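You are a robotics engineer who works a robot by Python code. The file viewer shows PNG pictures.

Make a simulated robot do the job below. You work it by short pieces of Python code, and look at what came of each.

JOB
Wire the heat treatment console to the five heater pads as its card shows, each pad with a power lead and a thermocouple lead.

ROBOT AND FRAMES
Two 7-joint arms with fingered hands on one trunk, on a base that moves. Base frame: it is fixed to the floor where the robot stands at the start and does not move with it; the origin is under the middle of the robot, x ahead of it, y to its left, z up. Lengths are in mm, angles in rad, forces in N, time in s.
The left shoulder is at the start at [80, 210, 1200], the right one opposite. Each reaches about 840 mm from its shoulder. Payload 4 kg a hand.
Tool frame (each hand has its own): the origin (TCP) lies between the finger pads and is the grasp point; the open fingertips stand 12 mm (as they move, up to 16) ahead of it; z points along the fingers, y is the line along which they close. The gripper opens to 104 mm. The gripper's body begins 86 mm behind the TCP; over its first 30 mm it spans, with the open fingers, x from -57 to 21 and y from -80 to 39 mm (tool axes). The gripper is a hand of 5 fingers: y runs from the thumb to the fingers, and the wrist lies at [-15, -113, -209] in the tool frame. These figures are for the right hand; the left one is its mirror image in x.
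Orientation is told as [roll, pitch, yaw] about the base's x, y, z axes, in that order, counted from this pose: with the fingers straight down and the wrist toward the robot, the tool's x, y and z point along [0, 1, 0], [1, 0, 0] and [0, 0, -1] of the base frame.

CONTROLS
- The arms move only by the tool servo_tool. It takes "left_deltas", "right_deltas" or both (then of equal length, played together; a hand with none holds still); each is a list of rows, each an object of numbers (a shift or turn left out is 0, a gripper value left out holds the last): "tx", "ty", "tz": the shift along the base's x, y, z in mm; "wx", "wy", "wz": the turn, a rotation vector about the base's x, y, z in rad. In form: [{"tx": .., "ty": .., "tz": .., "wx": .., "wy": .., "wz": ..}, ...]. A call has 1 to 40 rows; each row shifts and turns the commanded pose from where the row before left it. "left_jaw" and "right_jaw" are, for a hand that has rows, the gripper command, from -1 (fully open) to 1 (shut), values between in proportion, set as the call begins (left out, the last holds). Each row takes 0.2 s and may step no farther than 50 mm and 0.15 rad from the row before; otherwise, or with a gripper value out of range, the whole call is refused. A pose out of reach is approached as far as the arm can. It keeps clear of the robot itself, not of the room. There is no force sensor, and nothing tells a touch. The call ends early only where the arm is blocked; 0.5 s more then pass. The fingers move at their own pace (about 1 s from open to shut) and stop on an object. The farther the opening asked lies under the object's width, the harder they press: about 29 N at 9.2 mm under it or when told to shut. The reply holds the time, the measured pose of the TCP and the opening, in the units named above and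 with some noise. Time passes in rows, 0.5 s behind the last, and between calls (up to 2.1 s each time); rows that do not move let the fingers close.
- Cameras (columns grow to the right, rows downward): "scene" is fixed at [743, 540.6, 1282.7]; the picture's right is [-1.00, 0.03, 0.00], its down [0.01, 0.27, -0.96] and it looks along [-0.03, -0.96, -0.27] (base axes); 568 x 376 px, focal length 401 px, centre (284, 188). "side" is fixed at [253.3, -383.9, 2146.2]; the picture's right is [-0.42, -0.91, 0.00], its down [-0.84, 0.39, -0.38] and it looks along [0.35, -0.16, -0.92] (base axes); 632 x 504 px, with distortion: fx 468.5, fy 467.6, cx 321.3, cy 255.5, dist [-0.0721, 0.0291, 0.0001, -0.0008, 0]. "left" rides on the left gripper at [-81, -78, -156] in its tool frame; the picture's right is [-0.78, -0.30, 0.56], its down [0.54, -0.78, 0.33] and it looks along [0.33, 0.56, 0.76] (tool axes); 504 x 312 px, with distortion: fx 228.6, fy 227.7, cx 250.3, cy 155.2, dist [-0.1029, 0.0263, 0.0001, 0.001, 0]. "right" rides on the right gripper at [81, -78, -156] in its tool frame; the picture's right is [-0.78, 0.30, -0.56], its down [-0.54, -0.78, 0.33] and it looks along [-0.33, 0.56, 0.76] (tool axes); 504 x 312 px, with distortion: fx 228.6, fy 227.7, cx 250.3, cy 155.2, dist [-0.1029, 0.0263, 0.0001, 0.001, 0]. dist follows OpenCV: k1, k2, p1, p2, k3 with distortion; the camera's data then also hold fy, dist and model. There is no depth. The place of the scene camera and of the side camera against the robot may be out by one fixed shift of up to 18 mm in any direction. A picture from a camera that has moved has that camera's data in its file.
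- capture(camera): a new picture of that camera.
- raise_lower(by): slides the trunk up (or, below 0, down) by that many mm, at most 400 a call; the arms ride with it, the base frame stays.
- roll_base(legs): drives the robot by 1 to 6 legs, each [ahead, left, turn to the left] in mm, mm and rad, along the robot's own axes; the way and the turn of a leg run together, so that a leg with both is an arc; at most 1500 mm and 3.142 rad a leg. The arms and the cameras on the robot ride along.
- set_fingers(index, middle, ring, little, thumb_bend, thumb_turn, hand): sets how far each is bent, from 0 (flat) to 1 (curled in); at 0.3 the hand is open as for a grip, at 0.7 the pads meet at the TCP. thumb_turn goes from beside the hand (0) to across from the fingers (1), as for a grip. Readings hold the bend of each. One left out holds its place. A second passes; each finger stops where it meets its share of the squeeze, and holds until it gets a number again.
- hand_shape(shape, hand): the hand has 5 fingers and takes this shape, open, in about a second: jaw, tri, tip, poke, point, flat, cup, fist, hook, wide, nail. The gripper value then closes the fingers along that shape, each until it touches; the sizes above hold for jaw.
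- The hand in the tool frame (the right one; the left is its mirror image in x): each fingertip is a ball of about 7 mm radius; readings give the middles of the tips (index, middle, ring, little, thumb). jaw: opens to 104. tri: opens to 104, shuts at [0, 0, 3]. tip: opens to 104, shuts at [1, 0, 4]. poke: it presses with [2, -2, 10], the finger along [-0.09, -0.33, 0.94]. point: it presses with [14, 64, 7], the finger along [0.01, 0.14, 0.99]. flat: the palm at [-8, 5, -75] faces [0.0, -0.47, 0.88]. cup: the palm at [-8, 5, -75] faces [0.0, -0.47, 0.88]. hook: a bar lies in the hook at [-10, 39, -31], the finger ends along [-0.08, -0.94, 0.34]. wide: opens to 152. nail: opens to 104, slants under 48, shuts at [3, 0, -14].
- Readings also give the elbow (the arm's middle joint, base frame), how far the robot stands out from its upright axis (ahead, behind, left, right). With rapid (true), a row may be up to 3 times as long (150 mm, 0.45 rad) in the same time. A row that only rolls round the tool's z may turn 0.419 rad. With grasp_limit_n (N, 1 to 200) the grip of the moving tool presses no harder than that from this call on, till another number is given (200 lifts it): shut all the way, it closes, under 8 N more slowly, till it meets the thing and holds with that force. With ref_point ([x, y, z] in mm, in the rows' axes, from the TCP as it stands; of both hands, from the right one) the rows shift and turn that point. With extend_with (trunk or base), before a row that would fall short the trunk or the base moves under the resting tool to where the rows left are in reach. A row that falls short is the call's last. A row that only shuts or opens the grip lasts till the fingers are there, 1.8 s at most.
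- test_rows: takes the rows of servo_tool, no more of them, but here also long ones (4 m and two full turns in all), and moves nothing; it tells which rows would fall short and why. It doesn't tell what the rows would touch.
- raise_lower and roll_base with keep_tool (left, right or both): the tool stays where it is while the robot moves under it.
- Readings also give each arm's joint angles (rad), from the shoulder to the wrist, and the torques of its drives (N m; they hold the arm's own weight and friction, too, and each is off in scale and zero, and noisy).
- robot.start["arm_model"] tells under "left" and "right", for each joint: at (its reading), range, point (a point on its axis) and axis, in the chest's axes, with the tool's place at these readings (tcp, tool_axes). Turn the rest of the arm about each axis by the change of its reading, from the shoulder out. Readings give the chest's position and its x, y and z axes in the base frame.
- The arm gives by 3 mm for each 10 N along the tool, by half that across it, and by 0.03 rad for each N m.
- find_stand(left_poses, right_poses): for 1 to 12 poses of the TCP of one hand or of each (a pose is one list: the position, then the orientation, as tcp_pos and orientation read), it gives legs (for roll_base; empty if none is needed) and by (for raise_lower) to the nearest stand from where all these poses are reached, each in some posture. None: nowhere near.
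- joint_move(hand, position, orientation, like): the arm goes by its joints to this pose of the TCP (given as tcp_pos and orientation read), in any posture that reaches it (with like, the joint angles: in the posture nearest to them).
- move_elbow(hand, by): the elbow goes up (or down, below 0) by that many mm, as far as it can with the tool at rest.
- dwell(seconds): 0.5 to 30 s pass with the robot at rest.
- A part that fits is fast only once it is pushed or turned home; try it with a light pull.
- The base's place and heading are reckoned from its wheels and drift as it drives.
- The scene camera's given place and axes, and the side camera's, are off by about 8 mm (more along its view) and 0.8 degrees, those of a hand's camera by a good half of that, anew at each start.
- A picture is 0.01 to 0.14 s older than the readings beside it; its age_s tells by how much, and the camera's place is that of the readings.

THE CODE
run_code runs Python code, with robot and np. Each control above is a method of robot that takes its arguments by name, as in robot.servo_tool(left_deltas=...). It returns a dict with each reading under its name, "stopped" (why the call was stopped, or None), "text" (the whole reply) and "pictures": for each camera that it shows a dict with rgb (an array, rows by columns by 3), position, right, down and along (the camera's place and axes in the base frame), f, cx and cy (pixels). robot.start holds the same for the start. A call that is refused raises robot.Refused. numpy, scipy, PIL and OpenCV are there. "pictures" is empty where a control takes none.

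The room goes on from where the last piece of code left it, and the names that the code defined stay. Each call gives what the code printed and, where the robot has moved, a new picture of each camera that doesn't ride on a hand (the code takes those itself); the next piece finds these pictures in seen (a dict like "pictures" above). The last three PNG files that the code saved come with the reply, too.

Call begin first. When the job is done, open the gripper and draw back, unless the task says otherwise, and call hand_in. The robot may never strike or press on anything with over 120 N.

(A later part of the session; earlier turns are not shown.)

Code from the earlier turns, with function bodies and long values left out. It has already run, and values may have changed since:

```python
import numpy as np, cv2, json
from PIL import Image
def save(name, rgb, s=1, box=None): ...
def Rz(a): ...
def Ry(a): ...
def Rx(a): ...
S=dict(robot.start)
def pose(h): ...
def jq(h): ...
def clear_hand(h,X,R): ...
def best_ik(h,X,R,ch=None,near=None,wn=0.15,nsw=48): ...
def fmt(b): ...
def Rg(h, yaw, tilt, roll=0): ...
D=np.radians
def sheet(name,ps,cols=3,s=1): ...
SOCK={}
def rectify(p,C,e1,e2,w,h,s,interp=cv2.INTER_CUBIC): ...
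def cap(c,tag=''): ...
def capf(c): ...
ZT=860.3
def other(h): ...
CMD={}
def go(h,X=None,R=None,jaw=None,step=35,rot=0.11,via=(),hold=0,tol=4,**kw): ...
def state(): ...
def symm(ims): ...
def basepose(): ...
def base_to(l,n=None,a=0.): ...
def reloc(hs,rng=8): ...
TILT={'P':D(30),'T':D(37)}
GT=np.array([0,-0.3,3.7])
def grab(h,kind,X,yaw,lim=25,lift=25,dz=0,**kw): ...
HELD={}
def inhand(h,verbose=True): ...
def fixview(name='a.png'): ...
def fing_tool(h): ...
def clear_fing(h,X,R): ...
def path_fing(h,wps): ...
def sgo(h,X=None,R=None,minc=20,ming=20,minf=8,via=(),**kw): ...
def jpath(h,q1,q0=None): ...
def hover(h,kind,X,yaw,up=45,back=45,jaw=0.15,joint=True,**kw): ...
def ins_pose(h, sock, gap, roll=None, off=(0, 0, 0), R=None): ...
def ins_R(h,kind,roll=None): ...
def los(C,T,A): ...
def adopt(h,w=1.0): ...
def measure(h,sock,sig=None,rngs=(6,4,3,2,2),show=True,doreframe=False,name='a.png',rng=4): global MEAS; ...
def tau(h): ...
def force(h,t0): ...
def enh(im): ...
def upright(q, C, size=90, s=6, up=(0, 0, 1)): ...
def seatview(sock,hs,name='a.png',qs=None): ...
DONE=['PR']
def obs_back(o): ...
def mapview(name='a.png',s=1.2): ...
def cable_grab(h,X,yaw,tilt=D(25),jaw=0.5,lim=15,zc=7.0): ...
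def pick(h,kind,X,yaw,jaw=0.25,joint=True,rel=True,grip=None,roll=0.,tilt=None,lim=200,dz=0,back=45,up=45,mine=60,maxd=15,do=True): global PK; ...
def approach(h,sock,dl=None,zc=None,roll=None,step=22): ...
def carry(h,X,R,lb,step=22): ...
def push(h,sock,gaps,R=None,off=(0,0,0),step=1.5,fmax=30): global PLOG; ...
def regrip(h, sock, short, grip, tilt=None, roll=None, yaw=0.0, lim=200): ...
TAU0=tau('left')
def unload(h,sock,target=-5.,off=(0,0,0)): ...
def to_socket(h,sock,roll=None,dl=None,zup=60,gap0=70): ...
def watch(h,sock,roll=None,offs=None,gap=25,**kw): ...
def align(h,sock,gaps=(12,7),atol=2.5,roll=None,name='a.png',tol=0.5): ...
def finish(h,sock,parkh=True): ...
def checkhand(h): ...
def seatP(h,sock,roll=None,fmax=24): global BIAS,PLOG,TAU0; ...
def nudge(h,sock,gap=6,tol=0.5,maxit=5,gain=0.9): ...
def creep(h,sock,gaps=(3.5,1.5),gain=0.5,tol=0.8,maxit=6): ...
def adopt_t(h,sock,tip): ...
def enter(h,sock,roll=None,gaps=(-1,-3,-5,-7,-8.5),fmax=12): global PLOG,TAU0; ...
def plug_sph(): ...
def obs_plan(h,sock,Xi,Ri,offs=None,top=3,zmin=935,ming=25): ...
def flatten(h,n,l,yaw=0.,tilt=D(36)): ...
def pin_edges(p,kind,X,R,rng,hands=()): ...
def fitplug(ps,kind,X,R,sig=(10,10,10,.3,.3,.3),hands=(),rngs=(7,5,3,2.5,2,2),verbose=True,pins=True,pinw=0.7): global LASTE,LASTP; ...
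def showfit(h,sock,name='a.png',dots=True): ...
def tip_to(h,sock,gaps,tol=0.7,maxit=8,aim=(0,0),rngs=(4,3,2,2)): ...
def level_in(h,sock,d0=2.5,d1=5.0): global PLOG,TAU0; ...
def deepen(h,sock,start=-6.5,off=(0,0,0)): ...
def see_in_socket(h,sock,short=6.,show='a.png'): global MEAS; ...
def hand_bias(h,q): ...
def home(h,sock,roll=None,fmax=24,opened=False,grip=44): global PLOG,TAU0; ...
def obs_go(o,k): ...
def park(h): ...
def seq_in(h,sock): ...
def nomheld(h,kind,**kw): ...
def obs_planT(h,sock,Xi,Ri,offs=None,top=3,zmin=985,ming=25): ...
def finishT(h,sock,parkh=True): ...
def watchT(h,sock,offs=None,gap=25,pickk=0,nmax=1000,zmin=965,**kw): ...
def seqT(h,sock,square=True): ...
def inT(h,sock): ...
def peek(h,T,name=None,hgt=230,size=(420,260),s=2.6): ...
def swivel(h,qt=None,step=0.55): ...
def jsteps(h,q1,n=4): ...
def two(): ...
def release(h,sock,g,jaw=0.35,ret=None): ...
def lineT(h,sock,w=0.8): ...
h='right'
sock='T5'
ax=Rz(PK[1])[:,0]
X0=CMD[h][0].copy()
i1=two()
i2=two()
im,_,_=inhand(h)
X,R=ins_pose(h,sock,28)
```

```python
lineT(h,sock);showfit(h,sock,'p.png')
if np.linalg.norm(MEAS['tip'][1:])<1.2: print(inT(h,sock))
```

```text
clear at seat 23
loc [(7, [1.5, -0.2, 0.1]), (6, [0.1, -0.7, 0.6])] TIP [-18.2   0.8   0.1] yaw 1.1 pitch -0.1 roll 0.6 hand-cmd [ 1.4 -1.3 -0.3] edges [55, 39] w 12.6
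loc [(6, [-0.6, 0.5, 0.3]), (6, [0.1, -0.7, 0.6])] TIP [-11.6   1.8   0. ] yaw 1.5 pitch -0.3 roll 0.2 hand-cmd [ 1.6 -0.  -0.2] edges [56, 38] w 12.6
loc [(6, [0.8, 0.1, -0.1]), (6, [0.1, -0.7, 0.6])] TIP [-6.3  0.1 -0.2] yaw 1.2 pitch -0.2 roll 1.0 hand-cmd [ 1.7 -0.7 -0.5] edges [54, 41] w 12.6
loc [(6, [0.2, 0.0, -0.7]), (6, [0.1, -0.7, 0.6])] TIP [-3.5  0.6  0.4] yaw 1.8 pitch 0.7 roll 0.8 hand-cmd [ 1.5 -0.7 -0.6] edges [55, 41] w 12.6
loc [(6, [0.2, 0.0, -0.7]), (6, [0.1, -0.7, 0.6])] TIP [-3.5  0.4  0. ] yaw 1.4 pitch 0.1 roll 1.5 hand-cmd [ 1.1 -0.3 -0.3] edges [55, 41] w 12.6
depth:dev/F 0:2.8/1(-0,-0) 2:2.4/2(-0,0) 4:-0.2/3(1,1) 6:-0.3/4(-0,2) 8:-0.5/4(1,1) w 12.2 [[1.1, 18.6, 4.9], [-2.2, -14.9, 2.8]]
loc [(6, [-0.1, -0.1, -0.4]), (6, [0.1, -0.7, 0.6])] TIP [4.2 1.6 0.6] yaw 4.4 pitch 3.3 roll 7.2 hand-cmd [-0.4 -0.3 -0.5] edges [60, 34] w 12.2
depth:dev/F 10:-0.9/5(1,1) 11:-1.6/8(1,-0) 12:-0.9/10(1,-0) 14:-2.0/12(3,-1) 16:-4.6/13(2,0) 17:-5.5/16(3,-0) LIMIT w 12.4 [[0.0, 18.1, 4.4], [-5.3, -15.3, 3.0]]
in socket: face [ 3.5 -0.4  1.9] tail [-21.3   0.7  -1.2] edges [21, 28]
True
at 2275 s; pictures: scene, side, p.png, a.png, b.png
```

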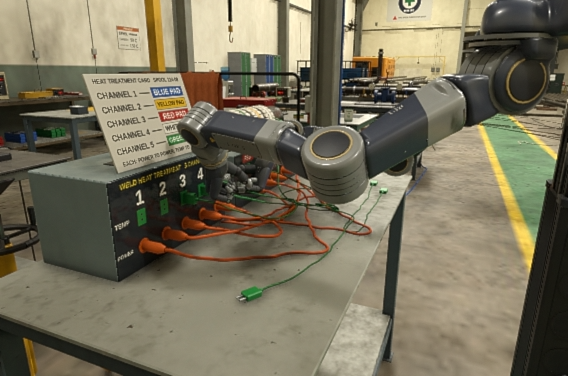

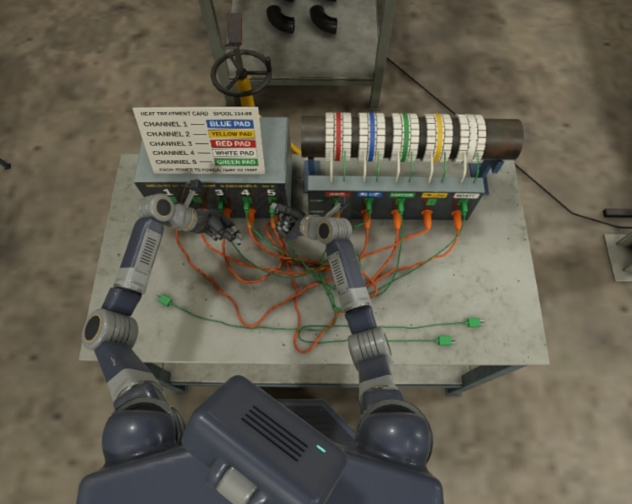

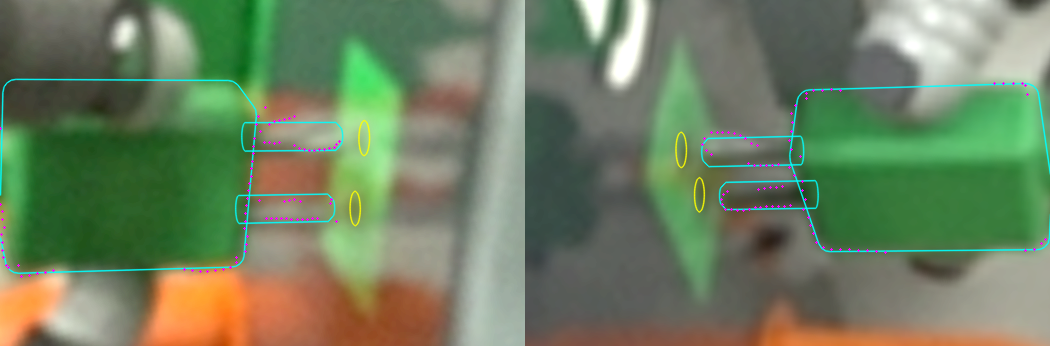

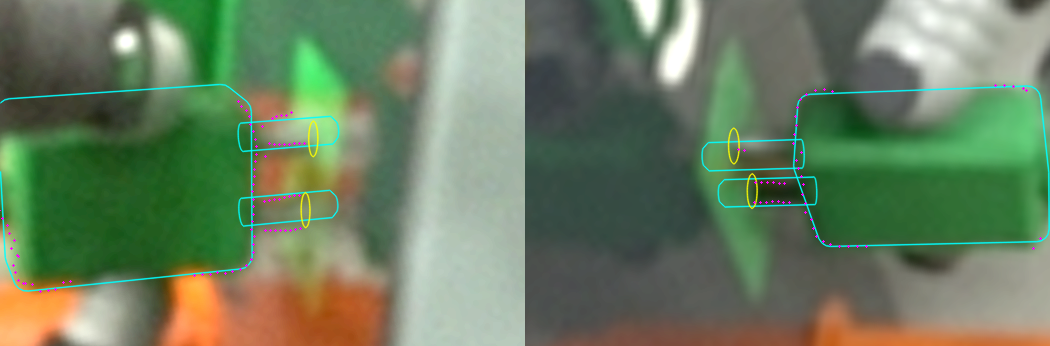

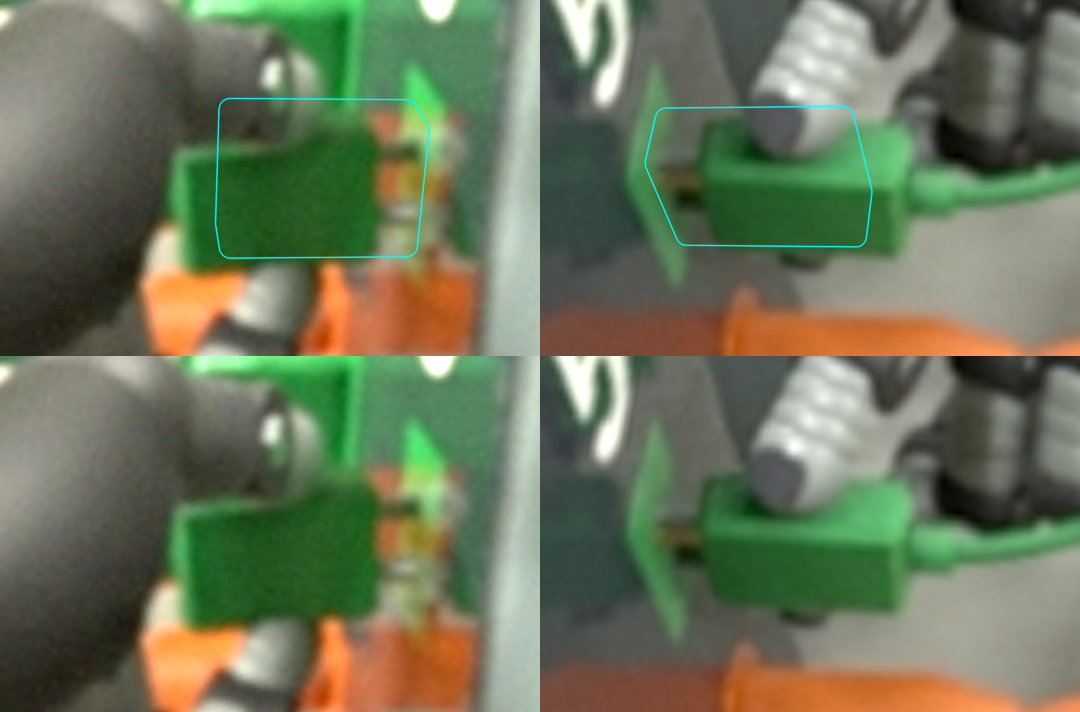

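```python
push(h,sock,[-13,-10],step=2);push(h,sock,[-10,-10],off=(0,0,2.5),step=1)
Xf,Rf=see_in_socket(h,sock,7,show='a.png');a=Rf[:,0];print('yaw %.1f pitch %.1f'%(np.degrees(np.arctan2(a[1],a[0])),np.degrees(np.arcsin(a[2]))))
```

```text
depth:dev/F 13:-2.0/12(3,0) 10:0.4/7(2,1) w 12.4 [[0.9, 17.8, 4.0], [-2.5, -15.1, 2.7]]
depth:dev/F 10:-0.3/5(1,4) 10:-0.4/5(1,4) w 12.5 [[0.9, 17.8, 4.0], [-2.5, -15.1, 2.7]]
in socket: face [-7.3  0.3 -0.5] tail [-32.3   0.   -2.5] edges [57, 47]
yaw 0.6 pitch 4.4
at 2278 s; pictures: scene, side, a.png
```

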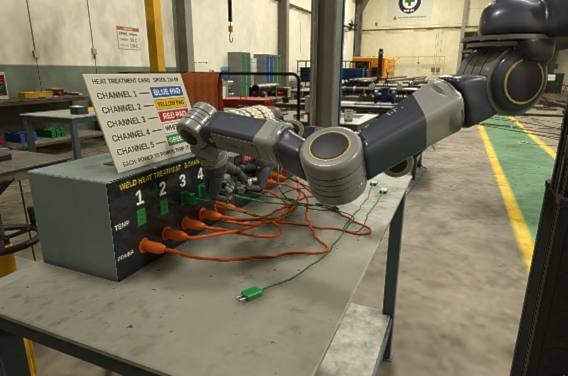

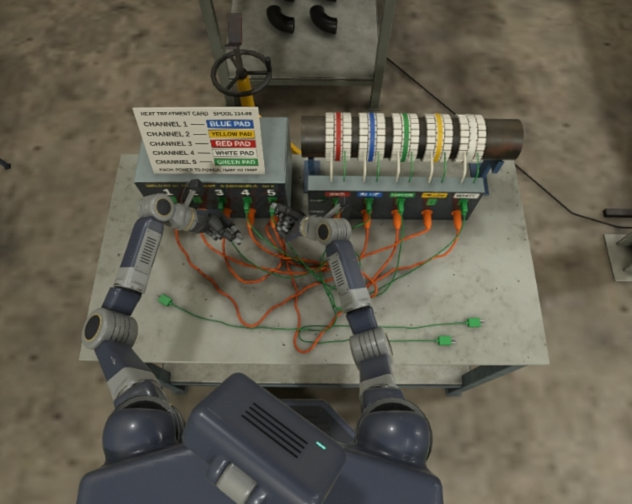

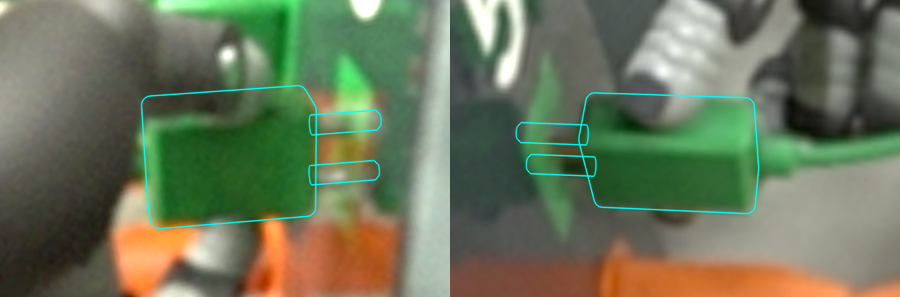

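```python
X,R=CMD[h];R2=Ry(D(5))@R;G=X+R@GT;X2=G-R2@GT
print(clear_hand(h,X2+[8,0,0],R2))
go(h,X2,R2,step=1,rot=0.03,hold=2,tol=99);print(force(h,TAU0),np.array(S[h+'_fingertips'])[[0,4]].tolist())
Xf,Rf=see_in_socket(h,sock,7,show='a.png');a=Rf[:,0];print('yaw %.1f pitch %.1f'%(np.degrees(np.arctan2(a[1],a[0])),np.degrees(np.arcsin(a[2]))))
HELD[h]=('T',R2.T@(SOCK[sock]+[-4,0,0]-X2),R2.T@Rx(D(90)))
```

```text
14.777251240594651
[ 1.8 -1.6  3. ] [[0.9, 17.8, 4.0], [-2.5, -15.1, 2.7]]
in socket: face [-6.8  0.2  0.4] tail [-31.8  -0.2   0.2] edges [59, 43]
yaw 0.8 pitch 0.5
at 2279 s; pictures: scene, side, a.png
```

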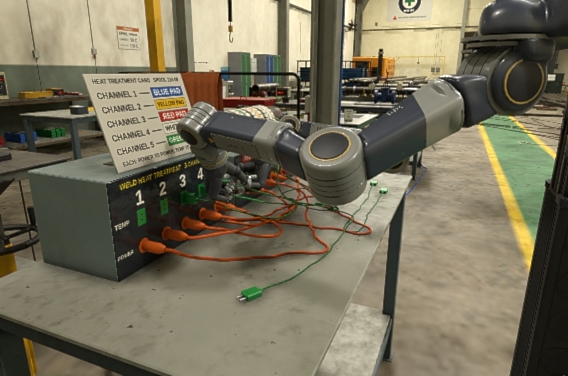

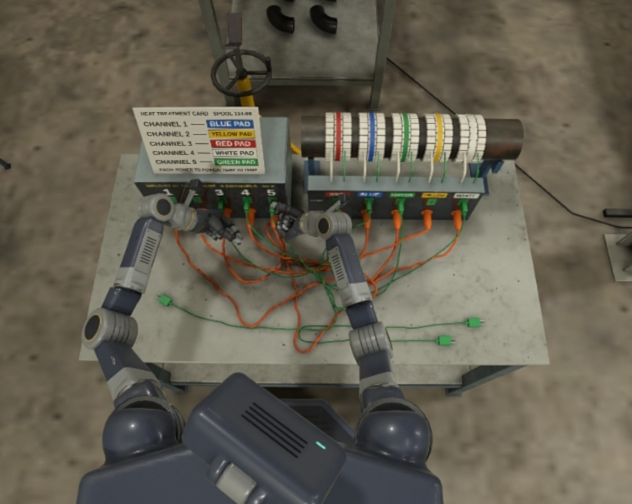

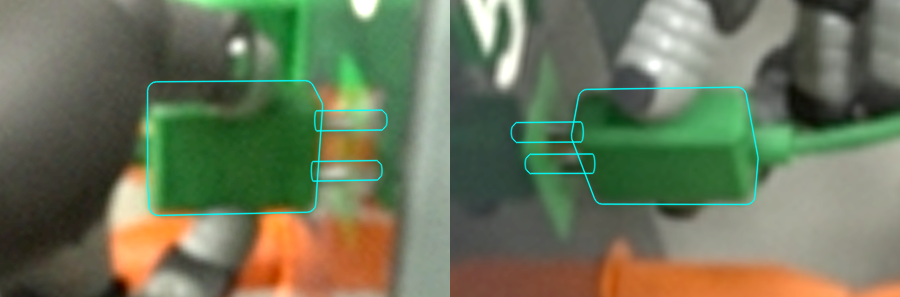

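```python
push(h,sock,np.arange(-11.5,-30,-1.5),fmax=16);seatview(sock,[h,other(h)],'b.png')
```

```text
depth:dev/F 12:-0.5/4(-0,3) 13:-1.2/7(1,2) 14:-1.3/8(2,2) 16:-1.3/10(2,2) 18:-2.8/10(1,3) 19:-3.6/13(2,3) 20:-5.3/15(2,2) 22:-4.7/17(3,0) LIMIT w 12.4 [[0.0, 19.3, 5.1], [-7.2, -14.6, 2.0]]
at 2285 s; pictures: scene, side, b.png
```

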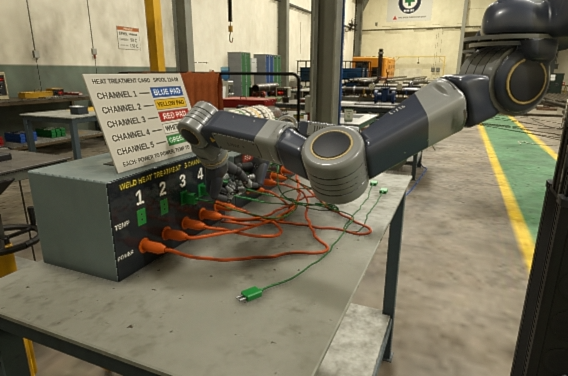

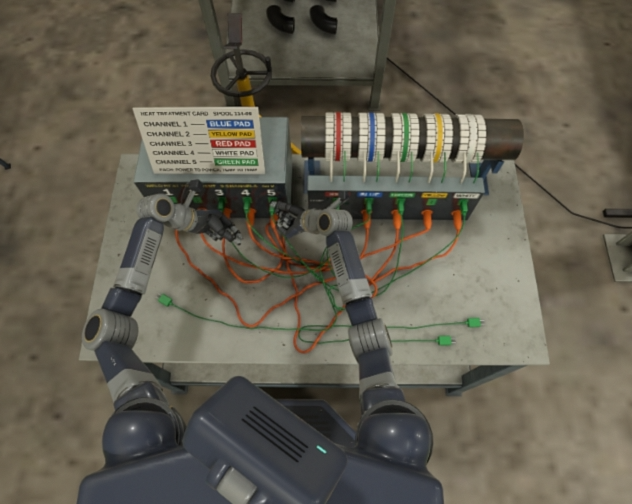

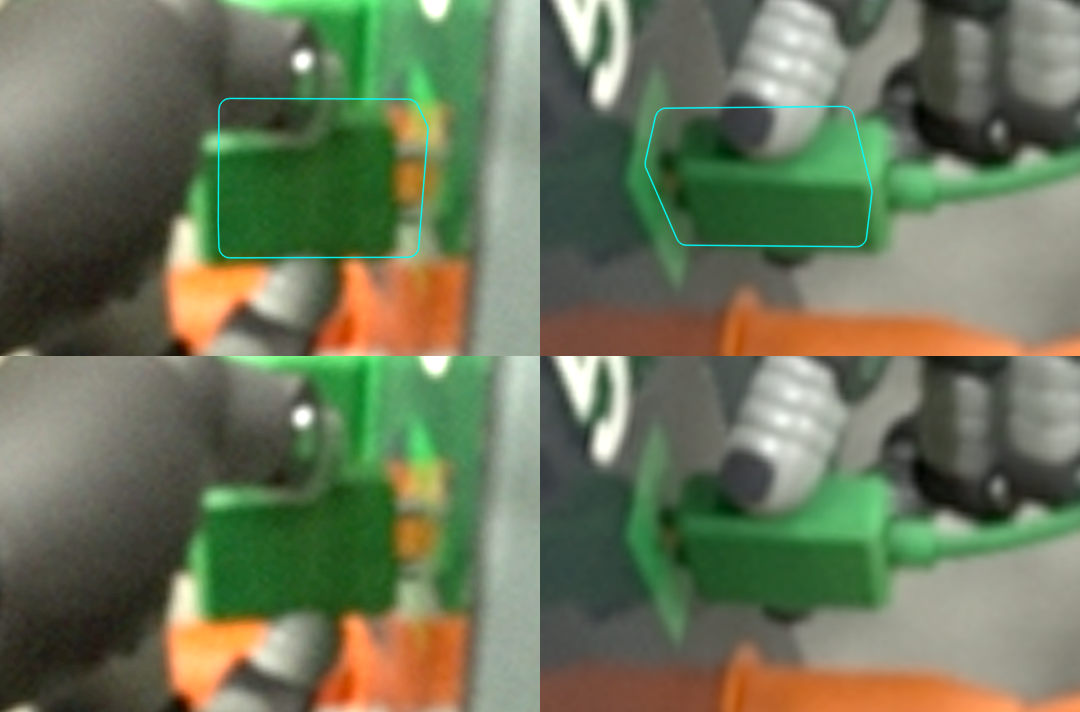

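```python
g=PLOG[-1][0]
push(h,sock,[g+1.5],off=(0,0,1.3),step=1,fmax=22);push(h,sock,[g+1,g],off=(0,0,2.6),step=1,fmax=22)
push(h,sock,[g-1.5,g-3],off=(0,0,2.6),step=1,fmax=18);seatview(sock,[h,other(h)],'b.png')
```

```text
depth:dev/F 20:-3.3/14(3,2) w 12.5 [[0.0, 19.3, 5.1], [-6.6, -13.5, 1.5]]
depth:dev/F 21:-4.3/14(2,4) 22:-4.9/15(4,3) w 13.1 [[0.2, 19.7, 4.7], [-5.9, -13.0, 1.9]]
depth:dev/F 24:-5.8/16(3,4) 25:-5.6/16(3,5) w 13.1 [[0.2, 19.7, 4.7], [-6.4, -12.5, 2.2]]
at 2288 s; pictures: scene, side, b.png
```

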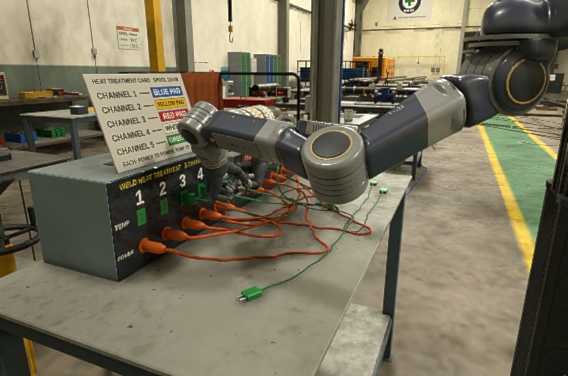

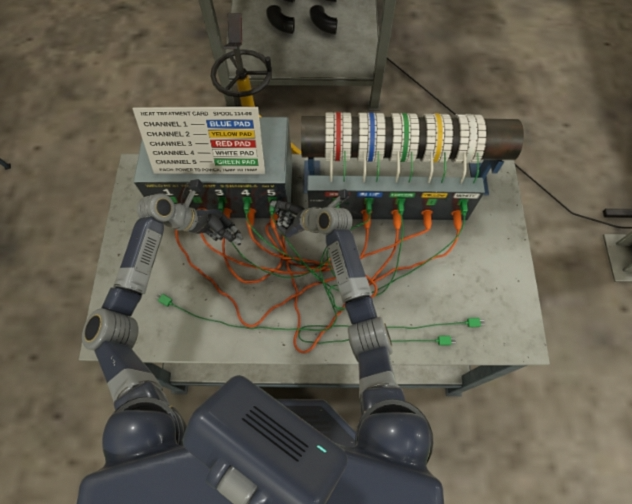

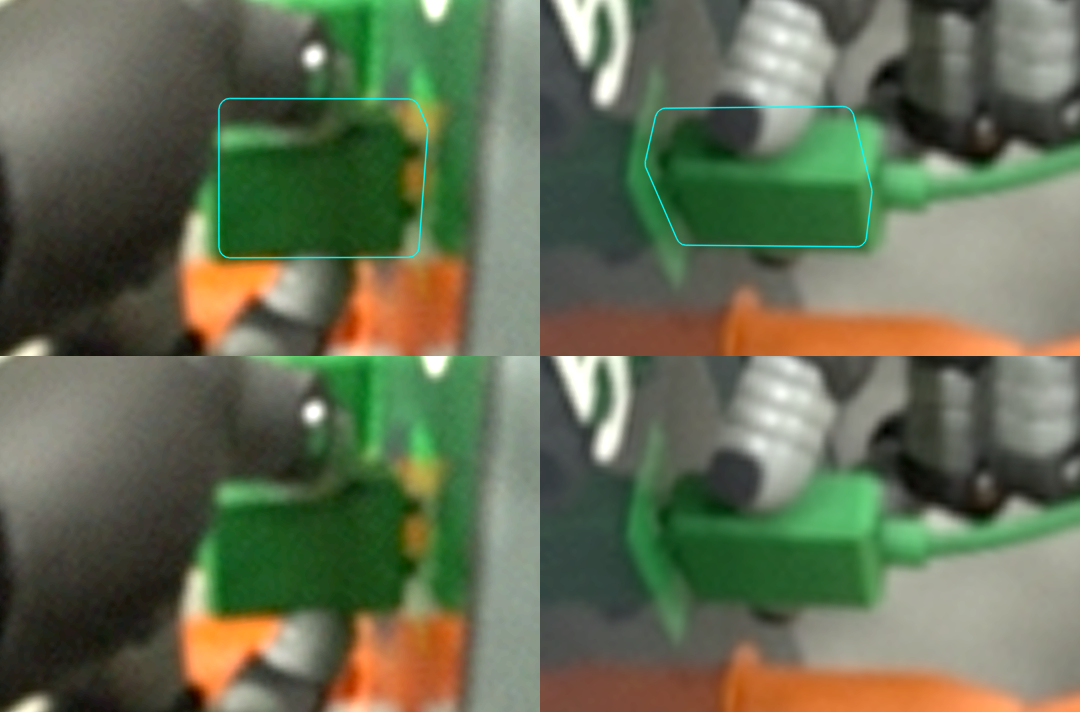

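```python
g=PLOG[-1][0]
push(h,sock,[g-1,g-2.5,g-4],off=(0,0,3.4),step=1,fmax=20);seatview(sock,[h,other(h)],'b.png')
```

```text
depth:dev/F 26:-5.2/15(4,4) 28:-6.4/16(4,5) 29:-7.4/17(3,3) w 13.3 [[0.2, 19.7, 4.7], [-6.4, -12.5, 2.2]]
at 2290 s; pictures: scene, side, b.png
```

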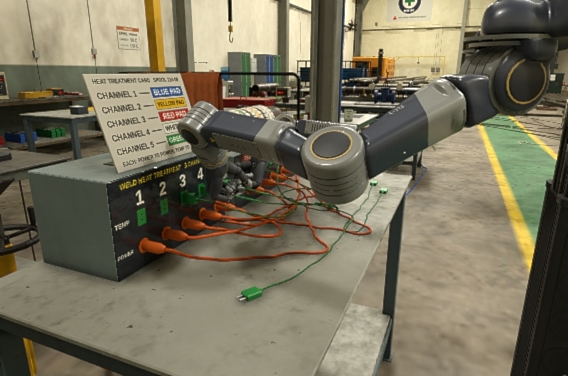

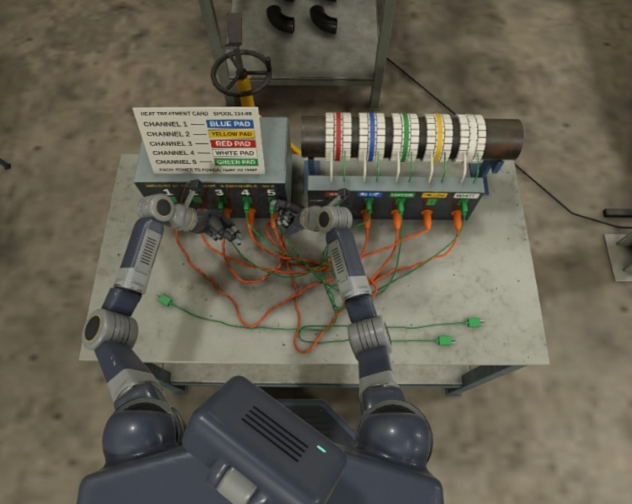

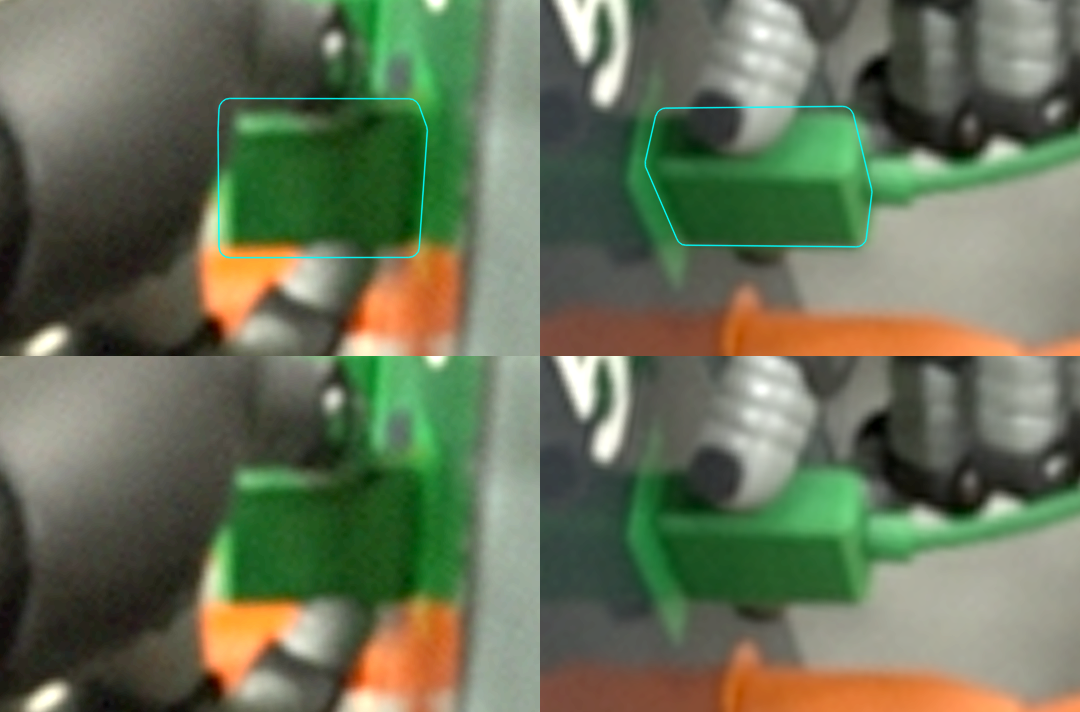

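```python
g=PLOG[-1][0]
push(h,sock,[g-1.5],off=(0,0,2.8),step=1,fmax=22)
finishT(h,sock);print(DONE);base_to(-700,n=280);mapview('a.png')
```

```text
depth:dev/F 30:-7.5/19(4,3) w 13.2 [[0.2, 19.7, 4.7], [-8.2, -11.7, 1.4]]
pulled with 4.3 N at 14.4 dev [3.7 0.4 0. ]
['PR', 'PG', 'P5', 'PW', 'P4', 'P3', 'P2', 'PY', 'PB', 'P1', 'TW', 'T4', 'TG', 'TB', 'T3', 'TR', 'T5']
base [280.584, -697.39, -0.001] dt 3.9
at 2313 s; pictures: scene, side, b.png, a.png
```

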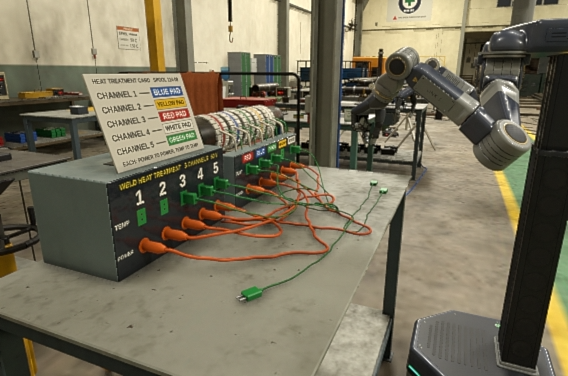

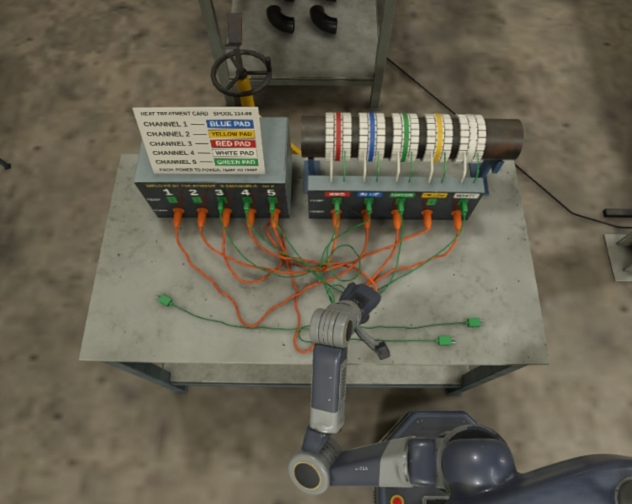

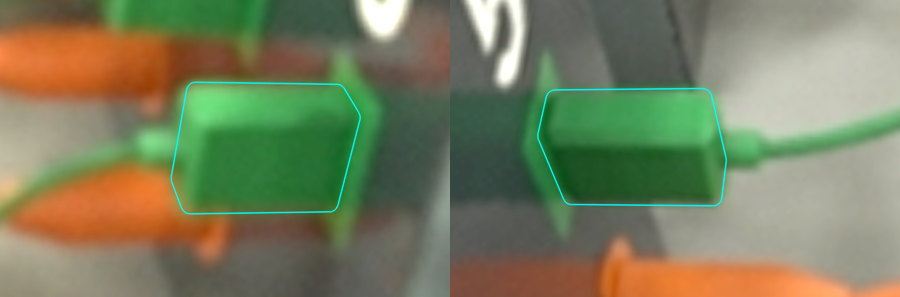

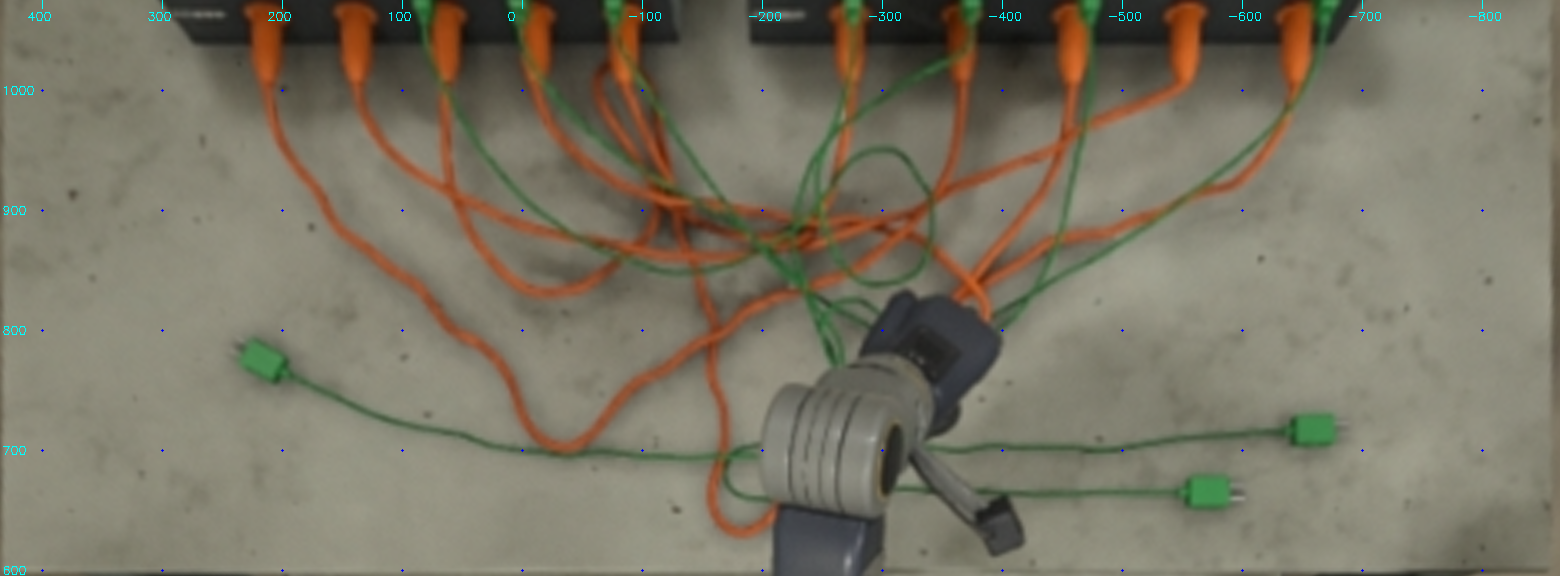

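```python
h='left';sock='TY';base_to(-770,n=270)
ok=pick(h,'T',(717,-678),D(-90),lim=25,jaw=0.28);state()
if ok:
    checkhand(h)
    sgo(h,(780,-760,980),Rg(h,D(-80),TILT['T']),step=15);i1=two()
    sgo(h,(810,-860,1100),Rg(h,D(-75),TILT['T']),step=15,hold=2);i2=two();save('a.png',np.vstack([i1,i2]));state()
```

```text
base [271.227, -764.036, -0.003] dt 2.2
q=[1.36, 1.14, -2.07, 1.84, 0.97, -0.37, 0.93] m=0.49 cl=143 cb=191 el=[390.0, -280.0, 1142.0]
loc2 left no match
reloc failed
loc2 left no match
fit [ 722.4 -675.1  866.7] axis [0.018, -1.0, -0.003] [83] [52]
yaw -89.0
down err [-0.2 -0.5  0.4]
width 16.4 [[-0.8, 13.8, 4.4], [9.2, -2.5, -53.6], [-0.7, -19.3, 3.3]]
width 17.2 [[0.1, 15.1, 4.4], [9.1, -1.8, -58.8], [-0.1, -19.2, 3.2]]
left [ 722.8 -656.4  896.2] [1.34, 0.94, -2.0, 1.86, 0.74, -0.54, 1.03] el [ 386.6 -310.9 1085.2] w 17.2
right [  667.3 -1139.8  1081. ] [1.55, 1.11, -1.02, 1.83, 1.52, -1.6, -0.47] el [  336.8 -1241.4  1114.6] w 37.2
chest [ 273.2 -766.1 1256.9]
in hand: shift [-1.6 -1.3 -0.6] turn deg [-0.   1.8  1.1] edges 57 w 17.2
left [ 810.9 -858.8 1100.3] [0.19, 1.16, -1.16, 1.68, 0.51, -1.4, 1.71] el [ 611.3 -487.1 1129.5] w 17.6
right [  667.3 -1140.1  1080.9] [1.56, 1.11, -1.02, 1.83, 1.52, -1.61, -0.47] el [  335.7 -1242.1  1114.6] w 37.2
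chest [ 273.5 -767.2 1257.2]
at 2334 s; pictures: scene, side, p.png, a.png
```

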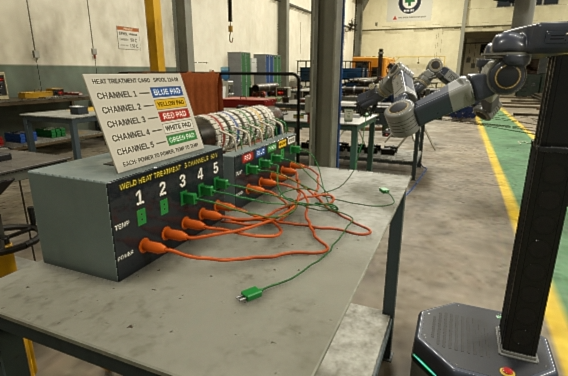

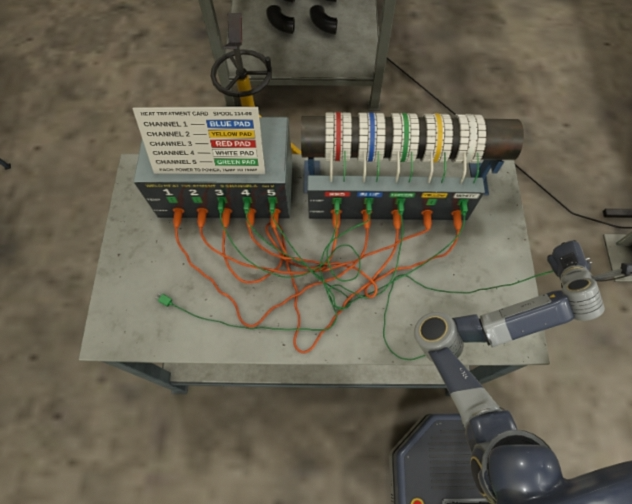

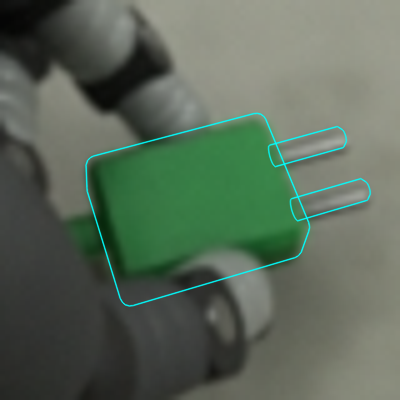

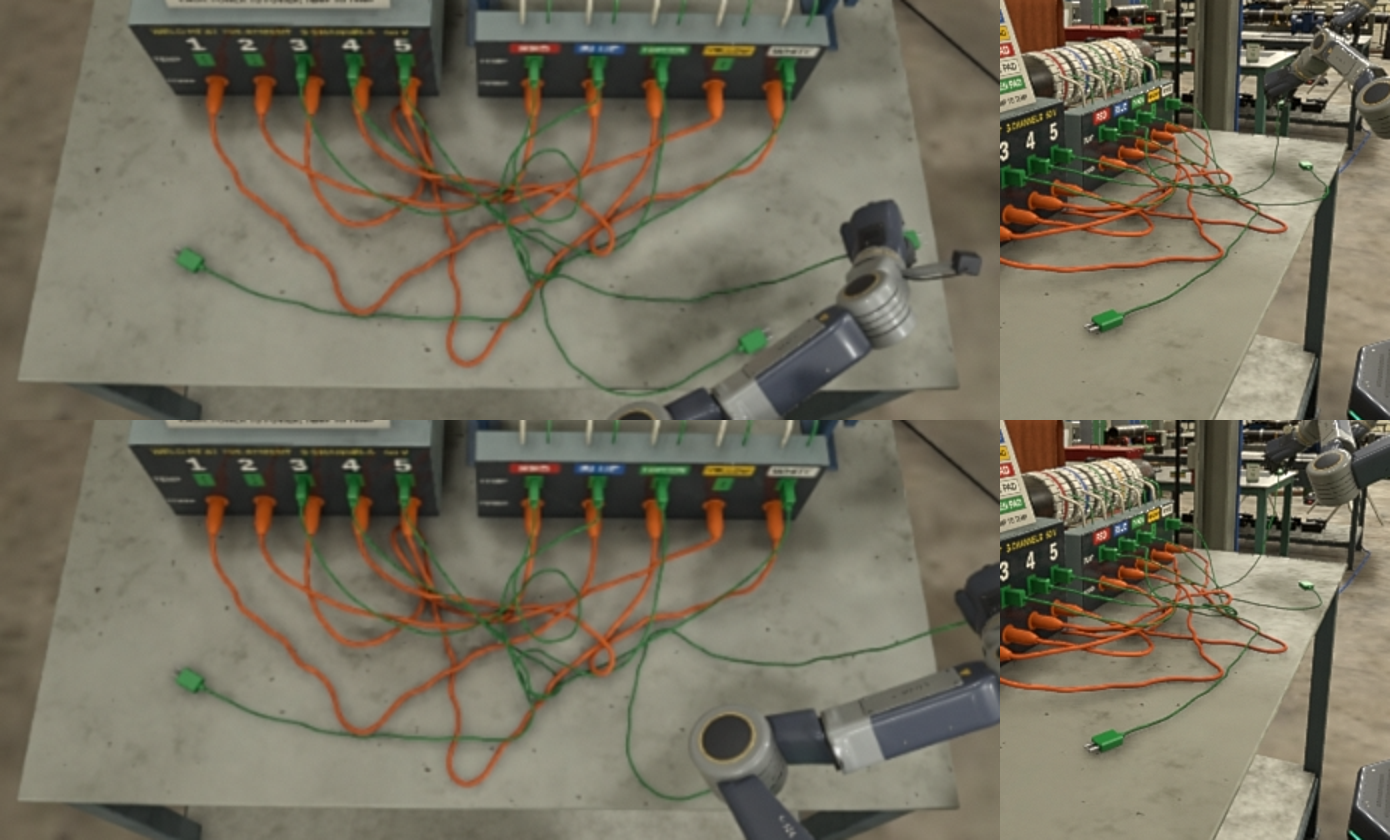

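```python
print(pose('left'), pose('right'))
print(HELD, DONE)
```

```text
(array([ 810.9, -858.8, 1100.3]), array([[-0.2,  1. ,  0.2],
       [ 0.8,  0.3, -0.6],
       [-0.6,  0. , -0.8]])) (array([  667.3, -1140.1,  1080.9]), array([[-0.6,  0.8,  0. ],
       [ 0.8,  0.6,  0. ],
       [ 0. ,  0. , -1. ]]))
{'left': ('T', array([-12.4,  -0.3,  14.5]), array([[-0.8, -0. , -0.6],
       [ 0. ,  1. ,  0. ],
       [ 0.6, -0. , -0.8]]))} ['PR', 'PG', 'P5', 'PW', 'P4', 'P3', 'P2', 'PY', 'PB', 'P1', 'TW', 'T4', 'TG', 'TB', 'T3', 'TR', 'T5']
at 2334 s; pictures: none, as the robot has not moved
```

```python
print(basepose())
p=cap('side');q=cap('left')
save('a.png',p['rgb'],2) if False else None
```

```text
(np.float64(271.22654735500583), np.float64(-764.0359401757652), np.float64(-0.00347629938821159))
at 2334 s; pictures: none, as the robot has not moved
```

```python
mapview('a.png');fixview('b.png');save('c.png',cap('left')['rgb'],2)
```

```text
at 2334 s; pictures: a.png, b.png, c.png
```

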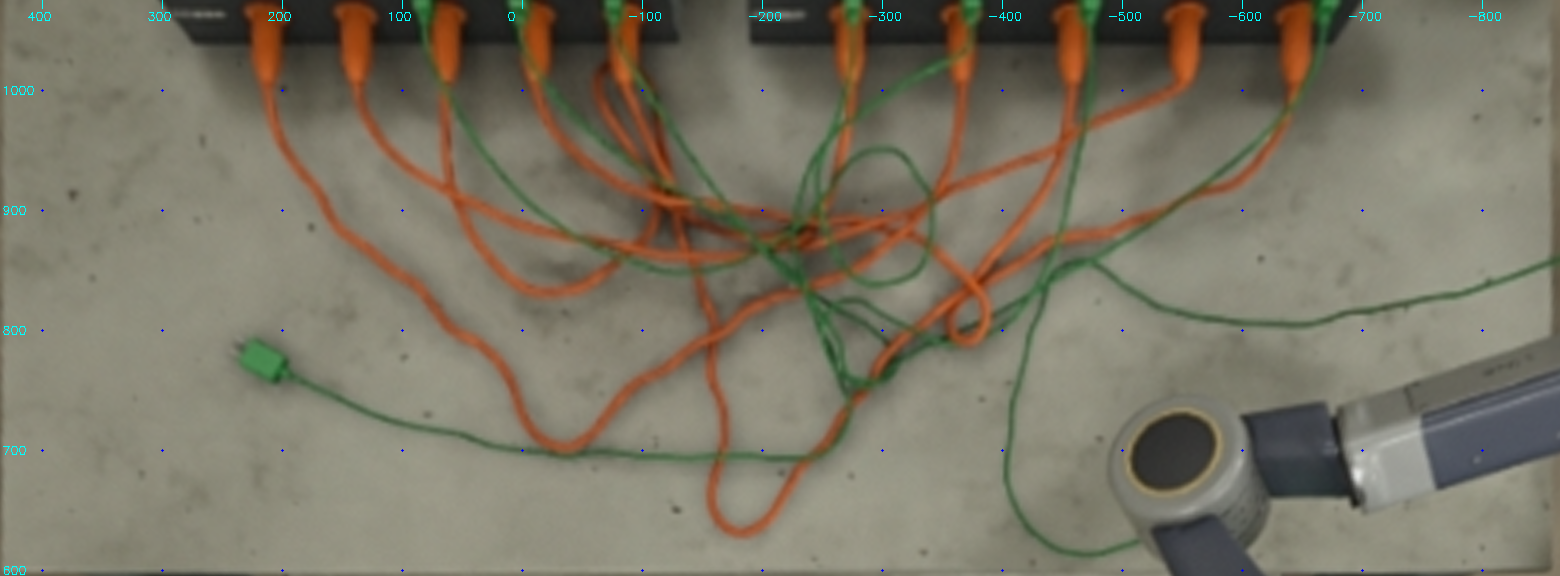

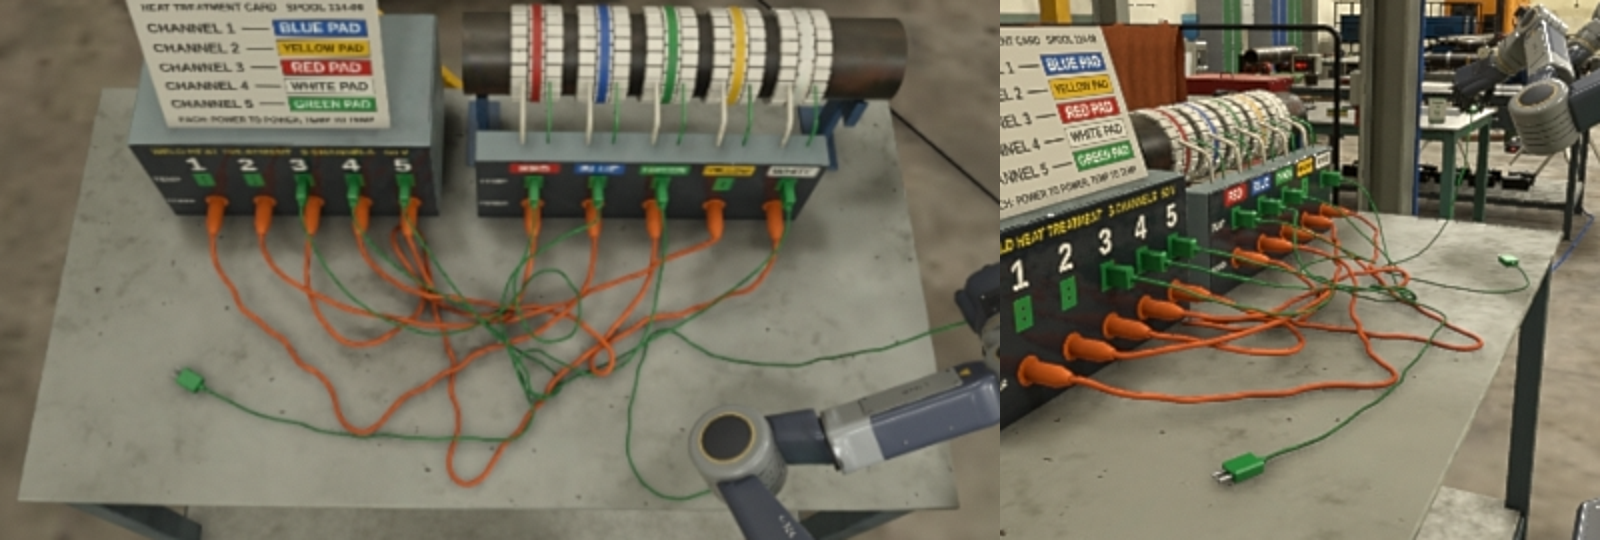

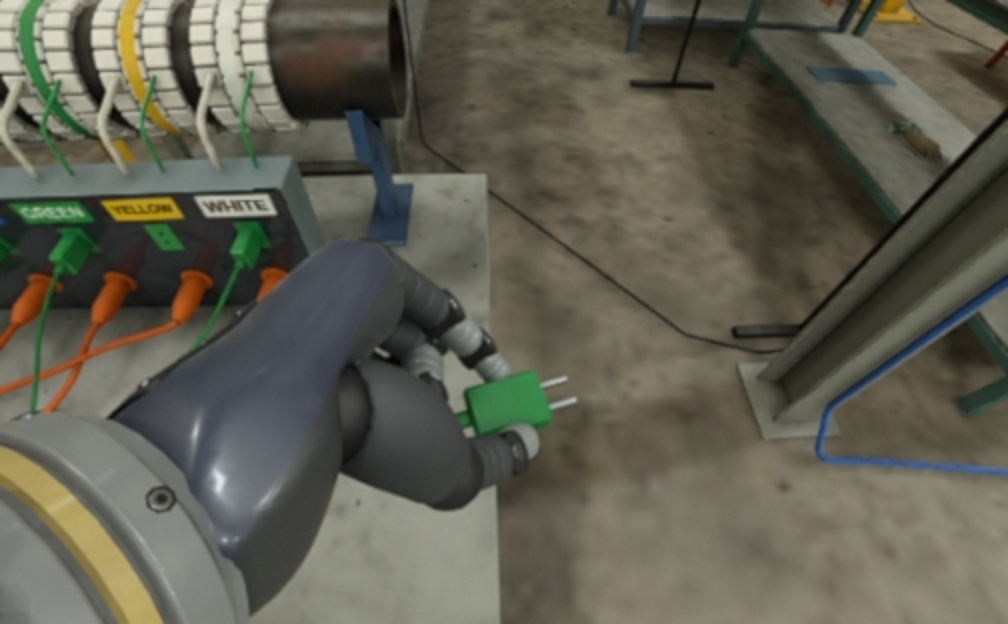

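```python
a=capf('side');b=capf('scene')
A=enh(rectify(a,(820,-470,ZT+5),(0,-1,0),(-1,0,0),260,200,4)[0])
B=np.array(Image.fromarray(b['rgb']).crop((300,160,400,240)).resize((1000,800),Image.BICUBIC))
save('a.png',np.hstack([A,B]))
print(TILT)
```

```text
{'P': np.float64(0.5759586531581288), 'T': np.float64(0.6457718232379019)}
at 2334 s; pictures: none, as the robot has not moved
```

View a.png

```text
The path a.png is not an absolute path, it should start with `/`. Maybe you meant /a.png?
```

```python
save('a.png',A,0.75);save('b.png',B,0.75)
```

```text
at 2334 s; pictures: a.png, b.png
```

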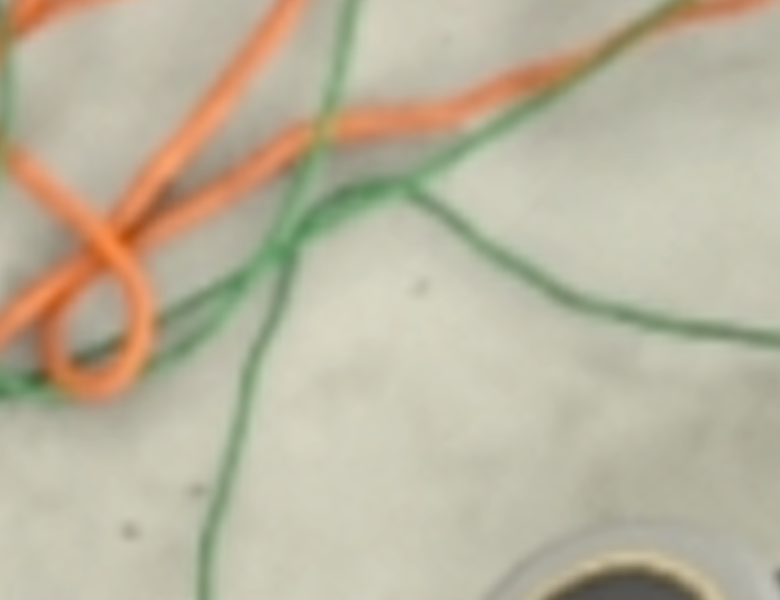

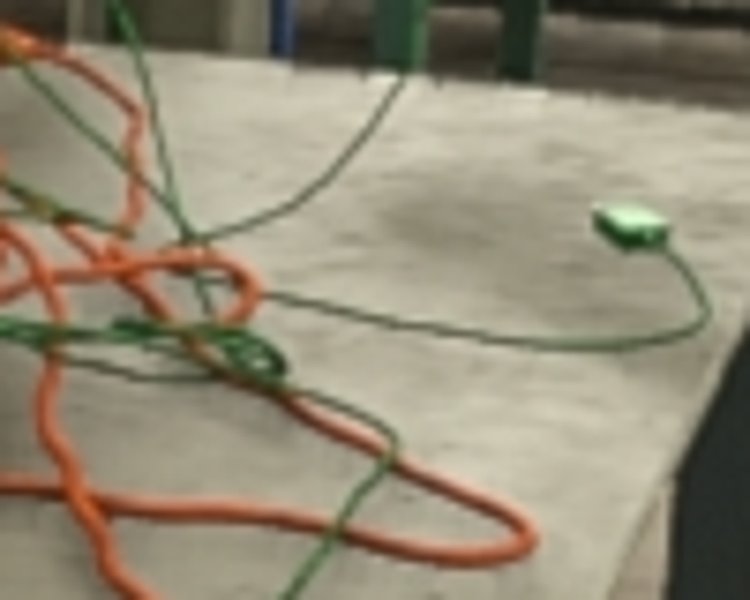

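```python
h='left';sock='TY'
R1=Rx(D(-30))@Rg(h,D(-40),TILT['T'])
X,R=ins_pose(h,sock,70);print(X,R, fmt(best_ik(h,X+[-20,0,80],R)) if False else '')
print(jq(h))
```

```text
[ 937.4 -537.9  974.7] [[-0.8  0.   0.6]
 [-0.6  0.  -0.8]
 [-0.  -1.  -0. ]] 
[ 0.2  1.2 -1.2  1.7  0.5 -1.4  1.7]
at 2334 s; pictures: none, as the robot has not moved
```

```python
sgo(h,[800,-700,1080],R1,step=20)
print(pose(h)[0],jq(h),S[h+'_gripper_width'],basepose())
save('a.png',two())
```

```text
[ 799.9 -698.6 1081.8] [ 0.6  0.7 -1.1  2.   0.3 -1.5  2.1] 17.6 (np.float64(271.22654735500583), np.float64(-764.0359401757652), np.float64(-0.00347629938821159))
at 2337 s; pictures: scene, side, a.png
```

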